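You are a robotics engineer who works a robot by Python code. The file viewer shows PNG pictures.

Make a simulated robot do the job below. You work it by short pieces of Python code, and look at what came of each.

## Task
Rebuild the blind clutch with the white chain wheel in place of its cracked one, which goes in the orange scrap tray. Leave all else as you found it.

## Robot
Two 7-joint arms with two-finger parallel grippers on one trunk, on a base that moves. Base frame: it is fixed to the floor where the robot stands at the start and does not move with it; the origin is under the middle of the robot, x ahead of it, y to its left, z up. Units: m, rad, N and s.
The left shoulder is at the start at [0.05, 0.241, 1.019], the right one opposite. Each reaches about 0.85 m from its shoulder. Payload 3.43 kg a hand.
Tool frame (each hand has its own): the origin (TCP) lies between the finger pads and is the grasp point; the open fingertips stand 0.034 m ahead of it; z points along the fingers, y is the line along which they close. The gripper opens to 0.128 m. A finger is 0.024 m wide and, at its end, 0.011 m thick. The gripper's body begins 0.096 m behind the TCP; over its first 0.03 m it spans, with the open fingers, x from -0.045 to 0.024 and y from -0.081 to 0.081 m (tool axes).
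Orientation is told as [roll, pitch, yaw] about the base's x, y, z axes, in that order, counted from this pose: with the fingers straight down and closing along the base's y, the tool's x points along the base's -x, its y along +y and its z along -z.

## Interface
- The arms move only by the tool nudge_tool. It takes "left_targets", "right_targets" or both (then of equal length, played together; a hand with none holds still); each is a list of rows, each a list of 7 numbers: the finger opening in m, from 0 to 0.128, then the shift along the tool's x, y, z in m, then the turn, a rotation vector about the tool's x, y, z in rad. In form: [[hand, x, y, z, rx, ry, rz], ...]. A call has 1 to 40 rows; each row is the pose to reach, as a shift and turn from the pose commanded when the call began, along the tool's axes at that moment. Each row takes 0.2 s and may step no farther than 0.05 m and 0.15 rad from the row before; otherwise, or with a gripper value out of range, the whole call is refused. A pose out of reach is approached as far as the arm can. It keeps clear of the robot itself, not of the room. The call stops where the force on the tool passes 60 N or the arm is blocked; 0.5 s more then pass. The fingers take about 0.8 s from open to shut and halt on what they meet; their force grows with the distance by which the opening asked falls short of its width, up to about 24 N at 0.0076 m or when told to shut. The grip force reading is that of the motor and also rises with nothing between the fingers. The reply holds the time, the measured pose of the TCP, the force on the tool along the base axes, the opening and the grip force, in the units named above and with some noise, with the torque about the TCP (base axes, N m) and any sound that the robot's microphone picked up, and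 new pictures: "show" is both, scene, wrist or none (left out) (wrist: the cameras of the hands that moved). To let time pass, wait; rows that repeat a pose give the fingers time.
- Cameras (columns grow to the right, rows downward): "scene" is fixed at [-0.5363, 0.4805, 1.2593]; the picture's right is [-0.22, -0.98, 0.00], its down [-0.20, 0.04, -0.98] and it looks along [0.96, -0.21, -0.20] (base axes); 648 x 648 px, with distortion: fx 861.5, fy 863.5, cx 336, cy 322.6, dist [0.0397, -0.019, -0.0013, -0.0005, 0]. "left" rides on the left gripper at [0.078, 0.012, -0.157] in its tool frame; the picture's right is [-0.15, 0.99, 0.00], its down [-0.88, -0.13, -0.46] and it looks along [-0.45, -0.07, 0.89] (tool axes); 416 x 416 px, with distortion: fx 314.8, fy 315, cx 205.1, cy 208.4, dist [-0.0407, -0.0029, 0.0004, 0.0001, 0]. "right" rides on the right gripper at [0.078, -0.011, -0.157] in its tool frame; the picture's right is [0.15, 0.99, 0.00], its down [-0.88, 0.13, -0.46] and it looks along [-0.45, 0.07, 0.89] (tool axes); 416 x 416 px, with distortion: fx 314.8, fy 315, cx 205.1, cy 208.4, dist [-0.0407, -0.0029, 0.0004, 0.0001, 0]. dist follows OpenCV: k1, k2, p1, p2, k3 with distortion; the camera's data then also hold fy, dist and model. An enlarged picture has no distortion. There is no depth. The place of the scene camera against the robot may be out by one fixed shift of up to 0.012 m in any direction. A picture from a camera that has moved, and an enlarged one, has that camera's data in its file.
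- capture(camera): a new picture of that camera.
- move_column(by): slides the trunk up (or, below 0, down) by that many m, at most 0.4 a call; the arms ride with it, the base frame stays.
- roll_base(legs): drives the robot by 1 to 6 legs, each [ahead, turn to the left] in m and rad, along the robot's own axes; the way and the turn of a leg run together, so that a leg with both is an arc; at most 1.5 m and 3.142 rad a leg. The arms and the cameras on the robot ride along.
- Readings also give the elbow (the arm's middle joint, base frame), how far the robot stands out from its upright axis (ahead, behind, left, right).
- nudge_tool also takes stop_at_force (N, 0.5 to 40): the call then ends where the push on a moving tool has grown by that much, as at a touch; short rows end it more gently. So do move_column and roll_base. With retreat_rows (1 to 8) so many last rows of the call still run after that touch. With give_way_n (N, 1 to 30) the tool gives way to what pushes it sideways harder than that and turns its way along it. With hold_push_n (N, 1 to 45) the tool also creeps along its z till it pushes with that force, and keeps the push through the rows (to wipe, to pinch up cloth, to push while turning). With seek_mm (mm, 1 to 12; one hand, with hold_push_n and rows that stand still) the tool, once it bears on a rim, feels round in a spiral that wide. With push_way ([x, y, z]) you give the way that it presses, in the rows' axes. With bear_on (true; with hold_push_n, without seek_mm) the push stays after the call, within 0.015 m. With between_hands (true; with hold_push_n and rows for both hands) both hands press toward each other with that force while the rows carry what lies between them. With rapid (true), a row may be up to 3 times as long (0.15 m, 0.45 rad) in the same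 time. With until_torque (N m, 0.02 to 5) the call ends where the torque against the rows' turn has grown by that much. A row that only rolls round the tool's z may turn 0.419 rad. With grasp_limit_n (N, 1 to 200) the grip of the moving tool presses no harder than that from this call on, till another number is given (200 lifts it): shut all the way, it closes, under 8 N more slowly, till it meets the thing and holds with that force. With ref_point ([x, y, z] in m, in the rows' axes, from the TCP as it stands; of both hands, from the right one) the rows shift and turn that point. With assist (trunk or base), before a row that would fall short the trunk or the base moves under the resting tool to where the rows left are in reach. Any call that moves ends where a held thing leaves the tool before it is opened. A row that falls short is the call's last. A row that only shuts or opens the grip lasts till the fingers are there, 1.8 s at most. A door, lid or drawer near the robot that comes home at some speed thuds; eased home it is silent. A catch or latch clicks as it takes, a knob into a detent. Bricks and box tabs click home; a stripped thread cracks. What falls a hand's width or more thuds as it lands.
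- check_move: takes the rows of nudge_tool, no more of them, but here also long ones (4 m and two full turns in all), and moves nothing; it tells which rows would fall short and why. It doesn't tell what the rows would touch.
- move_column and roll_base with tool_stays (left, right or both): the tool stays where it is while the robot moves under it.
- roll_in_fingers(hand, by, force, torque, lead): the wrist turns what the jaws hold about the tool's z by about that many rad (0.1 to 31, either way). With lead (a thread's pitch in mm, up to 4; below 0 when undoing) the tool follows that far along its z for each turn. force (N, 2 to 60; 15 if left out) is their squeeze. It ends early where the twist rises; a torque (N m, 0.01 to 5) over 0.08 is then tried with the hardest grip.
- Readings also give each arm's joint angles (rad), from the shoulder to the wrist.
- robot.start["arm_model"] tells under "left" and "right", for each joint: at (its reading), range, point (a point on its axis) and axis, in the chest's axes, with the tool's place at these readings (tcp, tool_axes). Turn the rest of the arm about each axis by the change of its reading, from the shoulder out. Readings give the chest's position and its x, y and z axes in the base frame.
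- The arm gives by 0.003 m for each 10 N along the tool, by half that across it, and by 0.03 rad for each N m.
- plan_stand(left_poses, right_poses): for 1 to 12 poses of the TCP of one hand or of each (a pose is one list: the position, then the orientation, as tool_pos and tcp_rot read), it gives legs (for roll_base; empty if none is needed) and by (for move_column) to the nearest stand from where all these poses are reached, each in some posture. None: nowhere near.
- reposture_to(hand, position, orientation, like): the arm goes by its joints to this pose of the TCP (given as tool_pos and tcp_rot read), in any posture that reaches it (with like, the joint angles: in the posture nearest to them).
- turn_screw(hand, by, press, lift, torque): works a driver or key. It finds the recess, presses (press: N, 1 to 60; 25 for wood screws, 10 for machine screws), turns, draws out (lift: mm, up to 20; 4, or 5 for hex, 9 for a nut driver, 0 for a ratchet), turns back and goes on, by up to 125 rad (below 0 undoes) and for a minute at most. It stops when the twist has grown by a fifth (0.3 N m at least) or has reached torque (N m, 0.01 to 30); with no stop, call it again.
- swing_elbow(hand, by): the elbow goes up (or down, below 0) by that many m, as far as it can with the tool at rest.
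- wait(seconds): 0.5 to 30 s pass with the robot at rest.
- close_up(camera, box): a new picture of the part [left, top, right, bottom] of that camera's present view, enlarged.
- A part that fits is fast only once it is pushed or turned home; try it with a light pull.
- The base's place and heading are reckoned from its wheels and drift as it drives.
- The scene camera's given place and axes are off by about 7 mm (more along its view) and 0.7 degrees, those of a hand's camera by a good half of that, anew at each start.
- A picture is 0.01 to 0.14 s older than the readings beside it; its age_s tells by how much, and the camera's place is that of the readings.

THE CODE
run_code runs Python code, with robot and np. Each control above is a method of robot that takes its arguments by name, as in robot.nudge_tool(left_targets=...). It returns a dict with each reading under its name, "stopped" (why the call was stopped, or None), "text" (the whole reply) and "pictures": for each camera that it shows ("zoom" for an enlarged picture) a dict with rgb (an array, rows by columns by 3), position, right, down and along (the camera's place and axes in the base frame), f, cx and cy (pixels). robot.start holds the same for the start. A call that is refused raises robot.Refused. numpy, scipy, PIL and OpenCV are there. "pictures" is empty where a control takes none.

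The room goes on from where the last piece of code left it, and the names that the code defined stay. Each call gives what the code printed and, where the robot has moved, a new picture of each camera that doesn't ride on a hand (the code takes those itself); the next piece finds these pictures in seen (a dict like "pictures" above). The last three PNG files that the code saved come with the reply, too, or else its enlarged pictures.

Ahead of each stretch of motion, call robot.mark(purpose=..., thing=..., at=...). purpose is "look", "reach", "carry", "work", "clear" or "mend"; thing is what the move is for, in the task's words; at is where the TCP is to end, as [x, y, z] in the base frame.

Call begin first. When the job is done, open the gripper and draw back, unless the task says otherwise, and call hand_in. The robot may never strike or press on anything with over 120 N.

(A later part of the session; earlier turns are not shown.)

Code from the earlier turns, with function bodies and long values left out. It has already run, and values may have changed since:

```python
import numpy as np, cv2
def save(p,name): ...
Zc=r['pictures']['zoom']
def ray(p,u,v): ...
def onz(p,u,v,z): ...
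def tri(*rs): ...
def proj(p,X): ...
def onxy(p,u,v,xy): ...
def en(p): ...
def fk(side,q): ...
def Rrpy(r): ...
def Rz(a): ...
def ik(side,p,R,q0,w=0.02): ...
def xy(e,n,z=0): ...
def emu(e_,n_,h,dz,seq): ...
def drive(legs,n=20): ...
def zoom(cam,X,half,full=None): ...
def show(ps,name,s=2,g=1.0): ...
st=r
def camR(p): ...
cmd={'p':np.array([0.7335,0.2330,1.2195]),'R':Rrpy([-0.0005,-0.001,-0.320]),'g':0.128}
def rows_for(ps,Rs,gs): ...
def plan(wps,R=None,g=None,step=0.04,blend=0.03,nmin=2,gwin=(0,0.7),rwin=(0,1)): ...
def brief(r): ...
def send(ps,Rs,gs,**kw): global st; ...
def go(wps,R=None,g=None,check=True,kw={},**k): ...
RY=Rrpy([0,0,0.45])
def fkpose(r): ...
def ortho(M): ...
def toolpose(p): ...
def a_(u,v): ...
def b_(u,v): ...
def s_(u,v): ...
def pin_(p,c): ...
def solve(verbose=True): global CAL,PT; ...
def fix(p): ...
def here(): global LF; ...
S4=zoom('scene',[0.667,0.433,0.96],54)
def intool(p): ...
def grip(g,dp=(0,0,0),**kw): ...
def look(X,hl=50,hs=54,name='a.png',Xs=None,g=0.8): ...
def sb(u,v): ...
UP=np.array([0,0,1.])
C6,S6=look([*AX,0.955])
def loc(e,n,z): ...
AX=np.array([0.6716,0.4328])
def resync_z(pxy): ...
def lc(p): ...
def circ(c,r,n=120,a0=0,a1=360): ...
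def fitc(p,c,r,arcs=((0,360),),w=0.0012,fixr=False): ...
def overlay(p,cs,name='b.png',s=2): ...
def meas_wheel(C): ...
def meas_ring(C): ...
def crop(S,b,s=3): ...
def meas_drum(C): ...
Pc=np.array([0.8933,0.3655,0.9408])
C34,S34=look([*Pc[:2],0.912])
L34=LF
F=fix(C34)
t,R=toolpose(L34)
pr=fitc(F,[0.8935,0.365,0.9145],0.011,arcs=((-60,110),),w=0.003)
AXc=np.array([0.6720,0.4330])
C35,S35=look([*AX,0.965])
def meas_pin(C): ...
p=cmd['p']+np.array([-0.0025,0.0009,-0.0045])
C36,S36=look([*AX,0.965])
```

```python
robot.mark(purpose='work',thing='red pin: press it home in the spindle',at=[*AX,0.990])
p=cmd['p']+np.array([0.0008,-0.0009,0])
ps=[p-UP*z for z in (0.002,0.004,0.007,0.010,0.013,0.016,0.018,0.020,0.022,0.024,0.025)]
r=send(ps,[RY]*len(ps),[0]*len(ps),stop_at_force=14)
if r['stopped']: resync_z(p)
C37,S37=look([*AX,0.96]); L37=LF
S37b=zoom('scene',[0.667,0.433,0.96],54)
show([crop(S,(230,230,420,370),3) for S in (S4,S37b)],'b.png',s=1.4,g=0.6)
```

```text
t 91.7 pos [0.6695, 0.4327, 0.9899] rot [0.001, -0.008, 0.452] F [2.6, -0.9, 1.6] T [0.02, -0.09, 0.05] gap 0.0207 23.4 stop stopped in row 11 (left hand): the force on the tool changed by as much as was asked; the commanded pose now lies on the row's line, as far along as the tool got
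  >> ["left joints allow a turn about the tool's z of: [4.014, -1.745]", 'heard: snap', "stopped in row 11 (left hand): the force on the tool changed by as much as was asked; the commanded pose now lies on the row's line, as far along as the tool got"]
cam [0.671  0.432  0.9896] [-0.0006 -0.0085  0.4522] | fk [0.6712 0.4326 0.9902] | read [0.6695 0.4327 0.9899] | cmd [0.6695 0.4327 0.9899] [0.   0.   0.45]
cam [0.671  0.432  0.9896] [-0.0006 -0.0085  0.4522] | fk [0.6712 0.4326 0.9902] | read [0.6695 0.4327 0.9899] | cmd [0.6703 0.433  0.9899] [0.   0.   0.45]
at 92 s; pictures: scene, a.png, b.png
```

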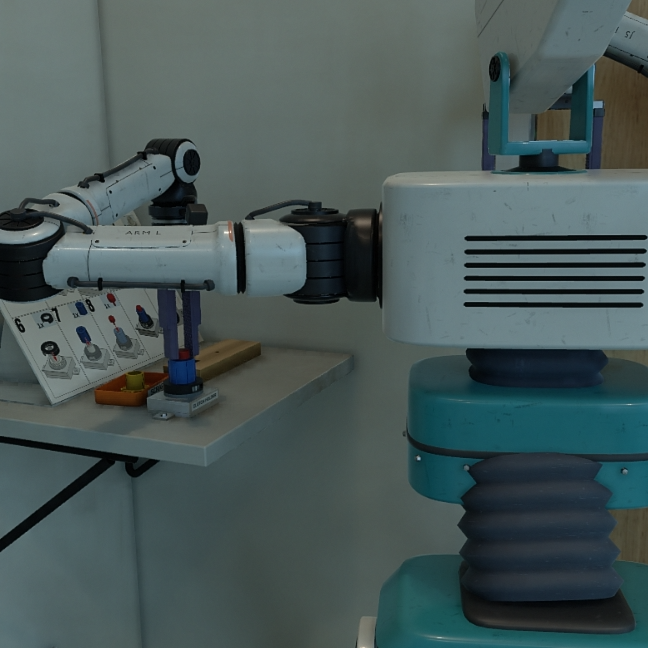

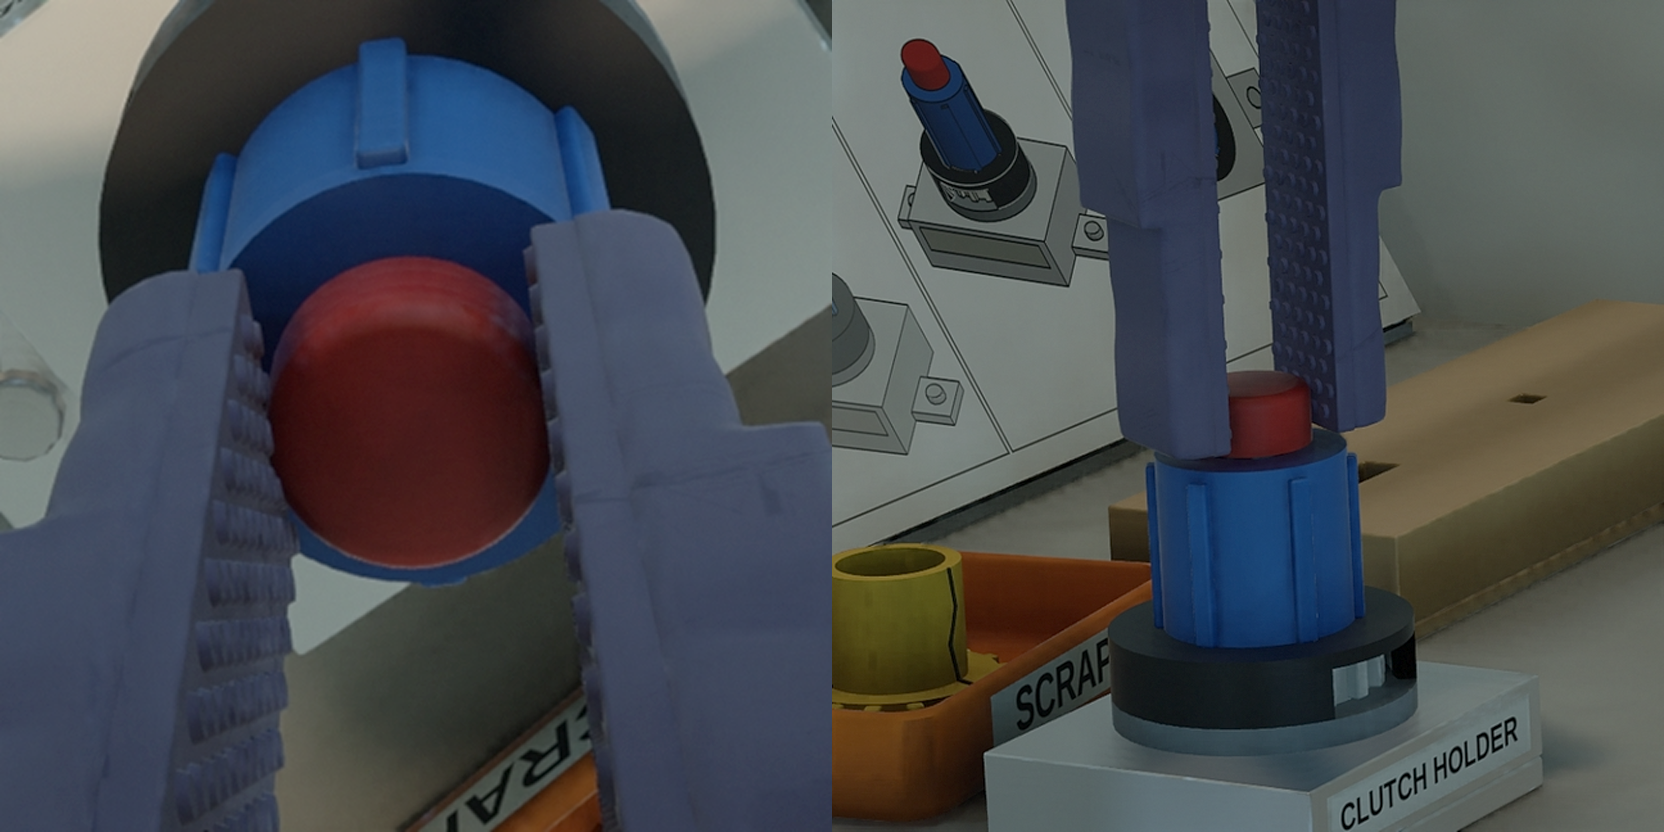

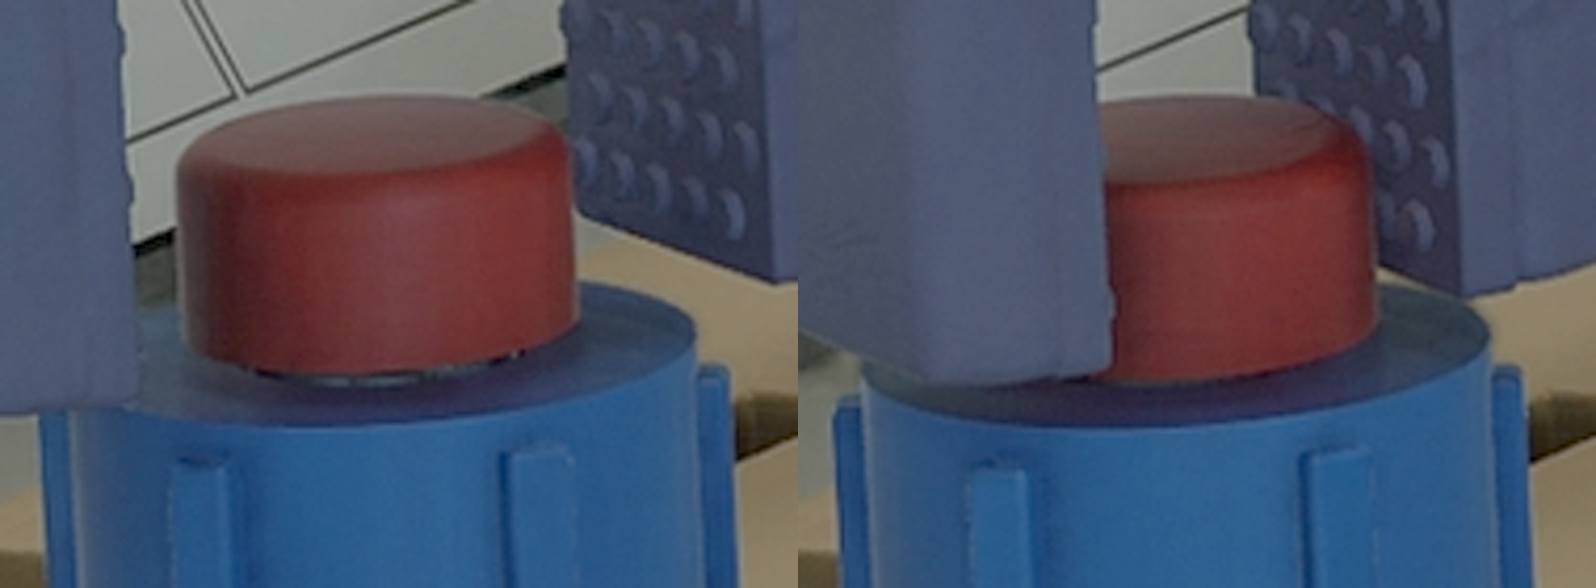

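```python
robot.mark(purpose='work',thing='red pin: check the snap fit with a light pull',at=[*AX,0.991])
p=cmd['p']+np.array([0.001,-0.0002,0])
r=send([p+UP*0.001,p+UP*0.0018,p+UP*0.0018],[RY]*3,[0]*3)
here(); S38=zoom('scene',[0.667,0.433,0.96],54)
show([crop(S,(230,230,420,370),3) for S in (S4,S38)],'b.png',s=1.4,g=0.6)
```

```text
t 92.3 pos [0.6696, 0.4327, 0.9899] rot [0.001, -0.008, 0.452] F [3.6, -0.8, -2.7] T [-0.06, -0.14, -0.03] gap 0.0207 24.3 stop None
  >> ["left joints allow a turn about the tool's z of: [4.014, -1.745]"]
cam [0.6711 0.432  0.9896] [-0.0005 -0.007   0.4522] | fk [0.6714 0.4325 0.9905] | read [0.6696 0.4327 0.9899] | cmd [0.6713 0.4328 0.9917] [0.   0.   0.45]
at 92 s; pictures: scene, b.png
```

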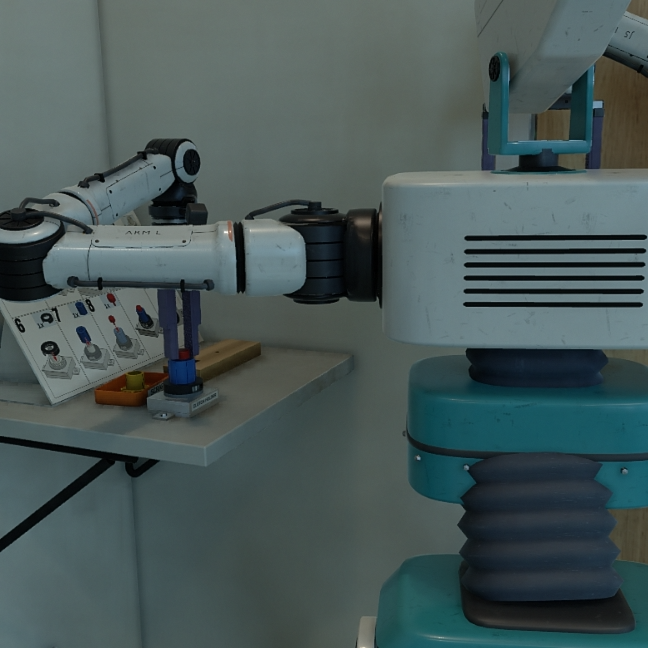

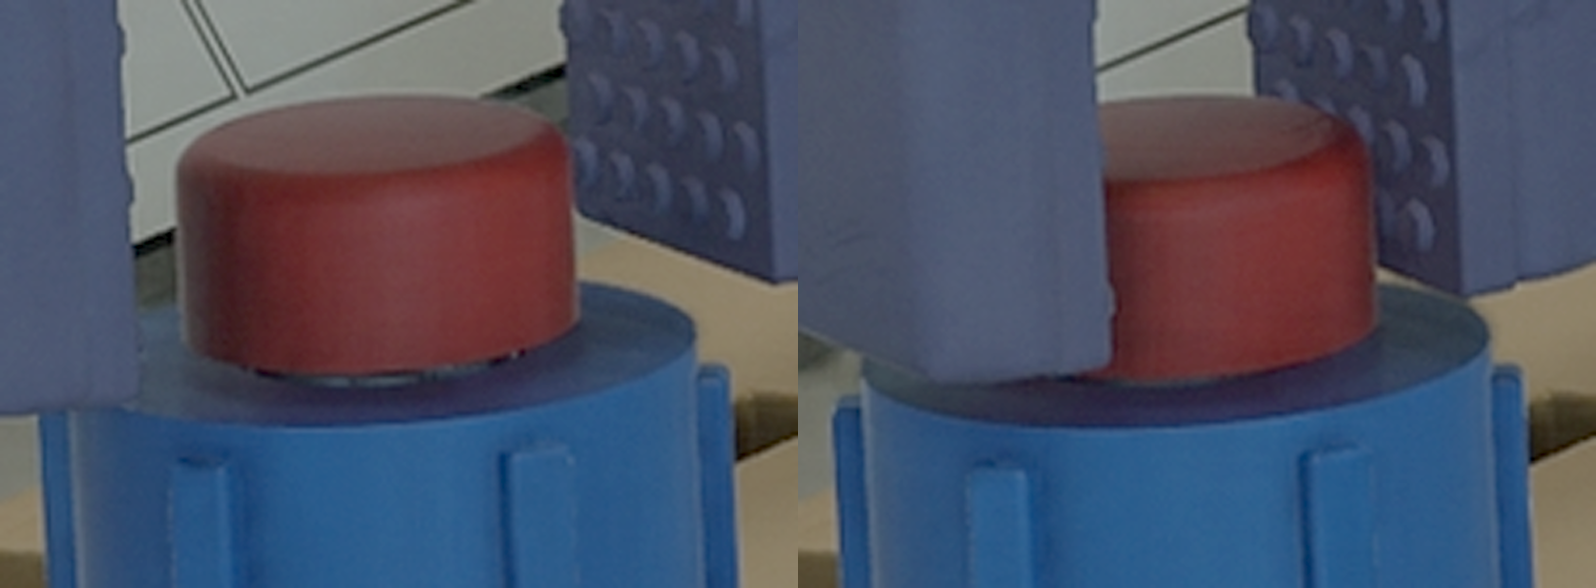

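```python
endp=np.array([0.66,0.36,1.11])
robot.mark(purpose='clear',thing='red pin and the rebuilt blind clutch',at=list(endp))
grip(0.045)
r=go([[*cmd['p'][:2],1.06],endp],g=0.10,gwin=(0.2,1),step=0.04,blend=0.03)
Zc2=robot.close_up(camera='scene',box=[130,330,238,438])['pictures']['zoom']
show([Zc,Zc2],'a.png',s=1.25,g=0.7)
here(); Zall=robot.close_up(camera='scene',box=[85,265,305,485])['pictures']['zoom']
show([cv2.resize(LF['rgb'],(648,648),interpolation=cv2.INTER_CUBIC),Zall],'b.png',s=1.25,g=0.8)
```

```text
t 93.2 pos [0.6695, 0.4321, 0.9903] rot [0.006, 0.0, 0.451] F [0.5, 0.0, 0.2] T [0.01, -0.01, -0.02] gap 0.0448 0.1 stop None
  >> ["left joints allow a turn about the tool's z of: [4.014, -1.745]"]
t 95.0 pos [0.6593, 0.3603, 1.1081] rot [0.004, -0.002, 0.449] F [0.7, 0.3, -0.4] T [-0.07, 0.01, -0.01] gap 0.0994 0.0 stop None
  >> ["left joints allow a turn about the tool's z of: [4.363, -2.094]"]
cam [0.6587 0.361  1.1083] [ 0.0046 -0.0025  0.4497] | fk [0.6584 0.3599 1.1085] | read [0.6593 0.3603 1.1081] | cmd [0.66 0.36 1.11] [0.   0.   0.45]
at 95 s; pictures: scene, a.png, b.png
```

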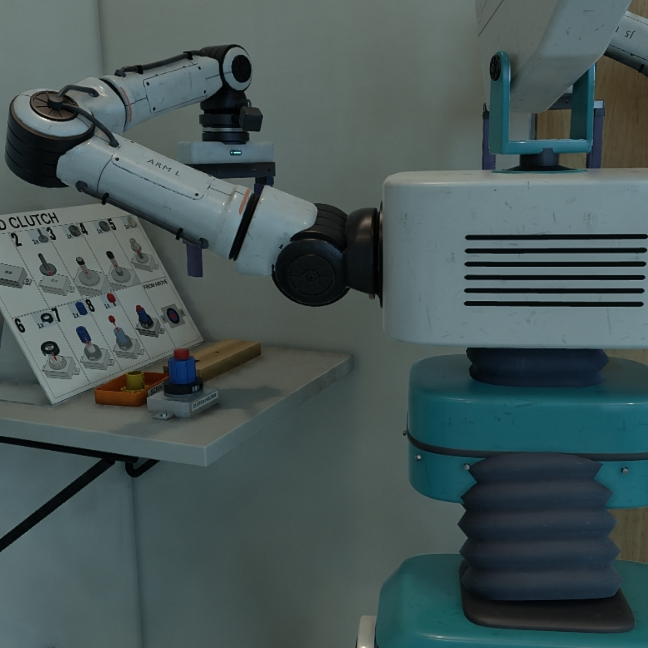

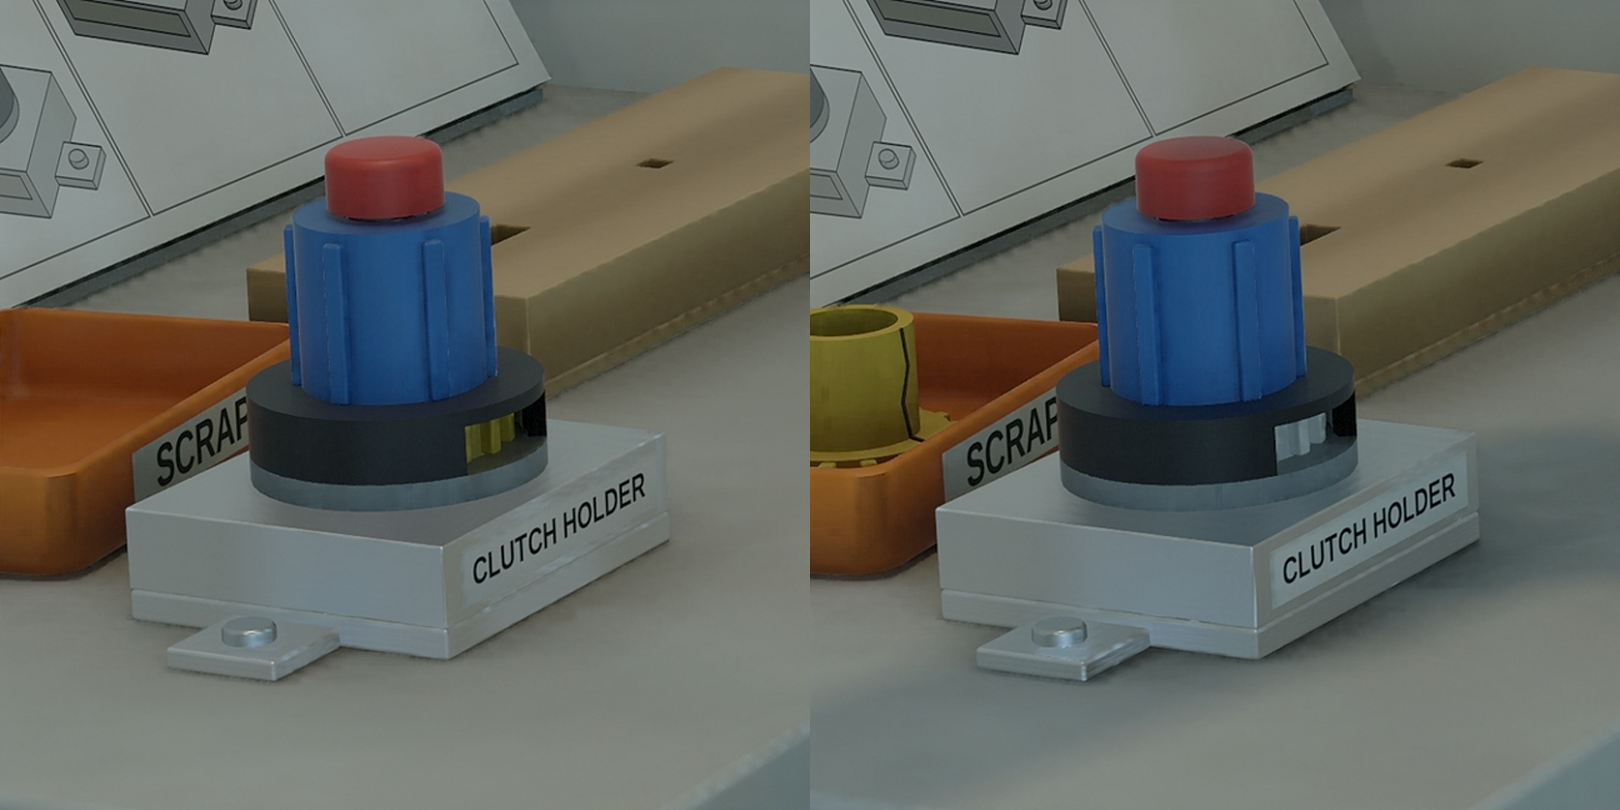

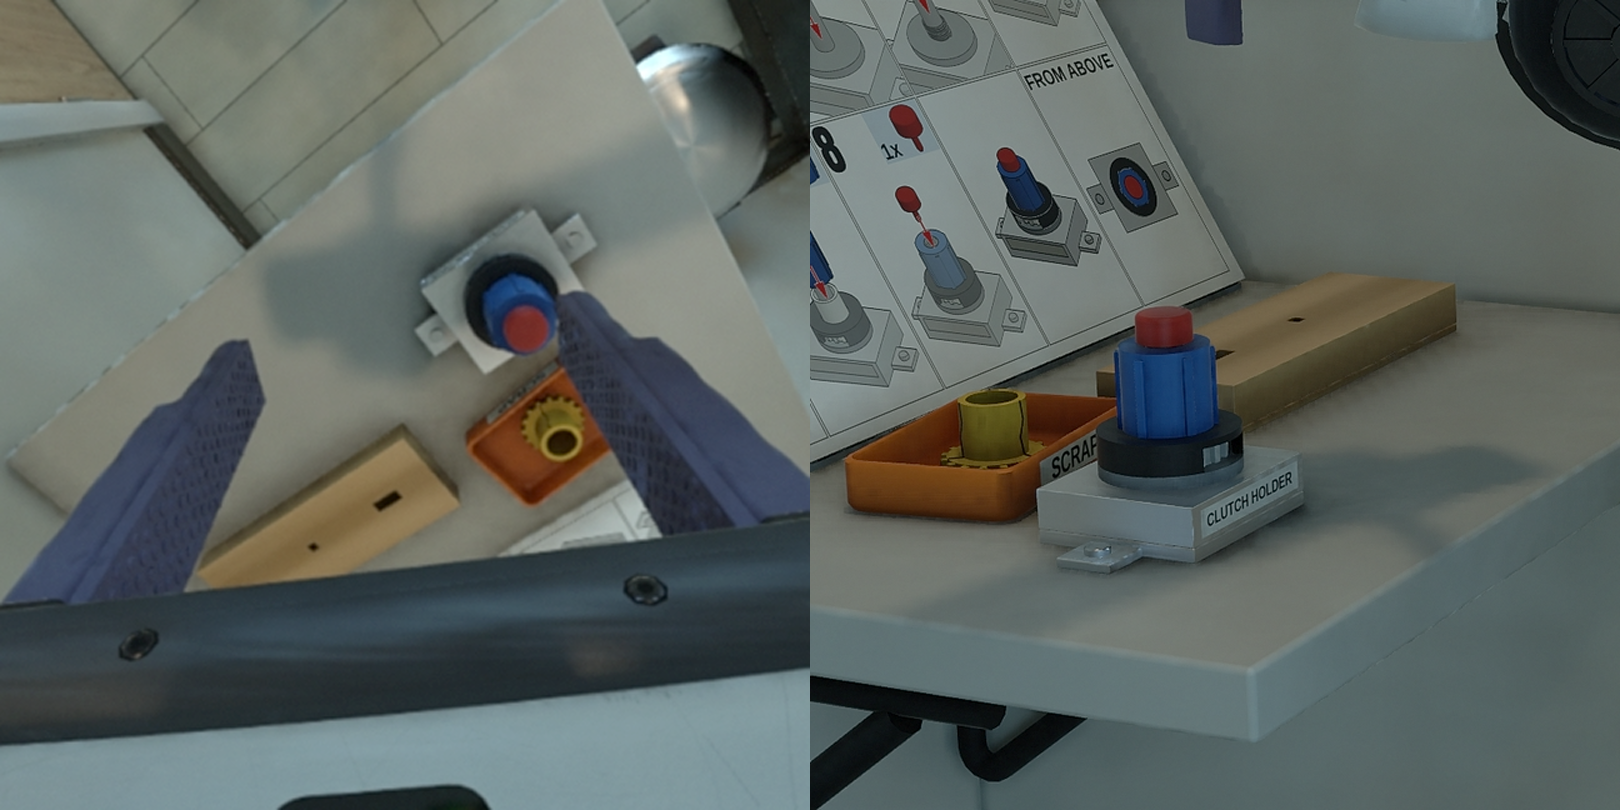

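Request:
hand_in()

```text
Handed in.
```

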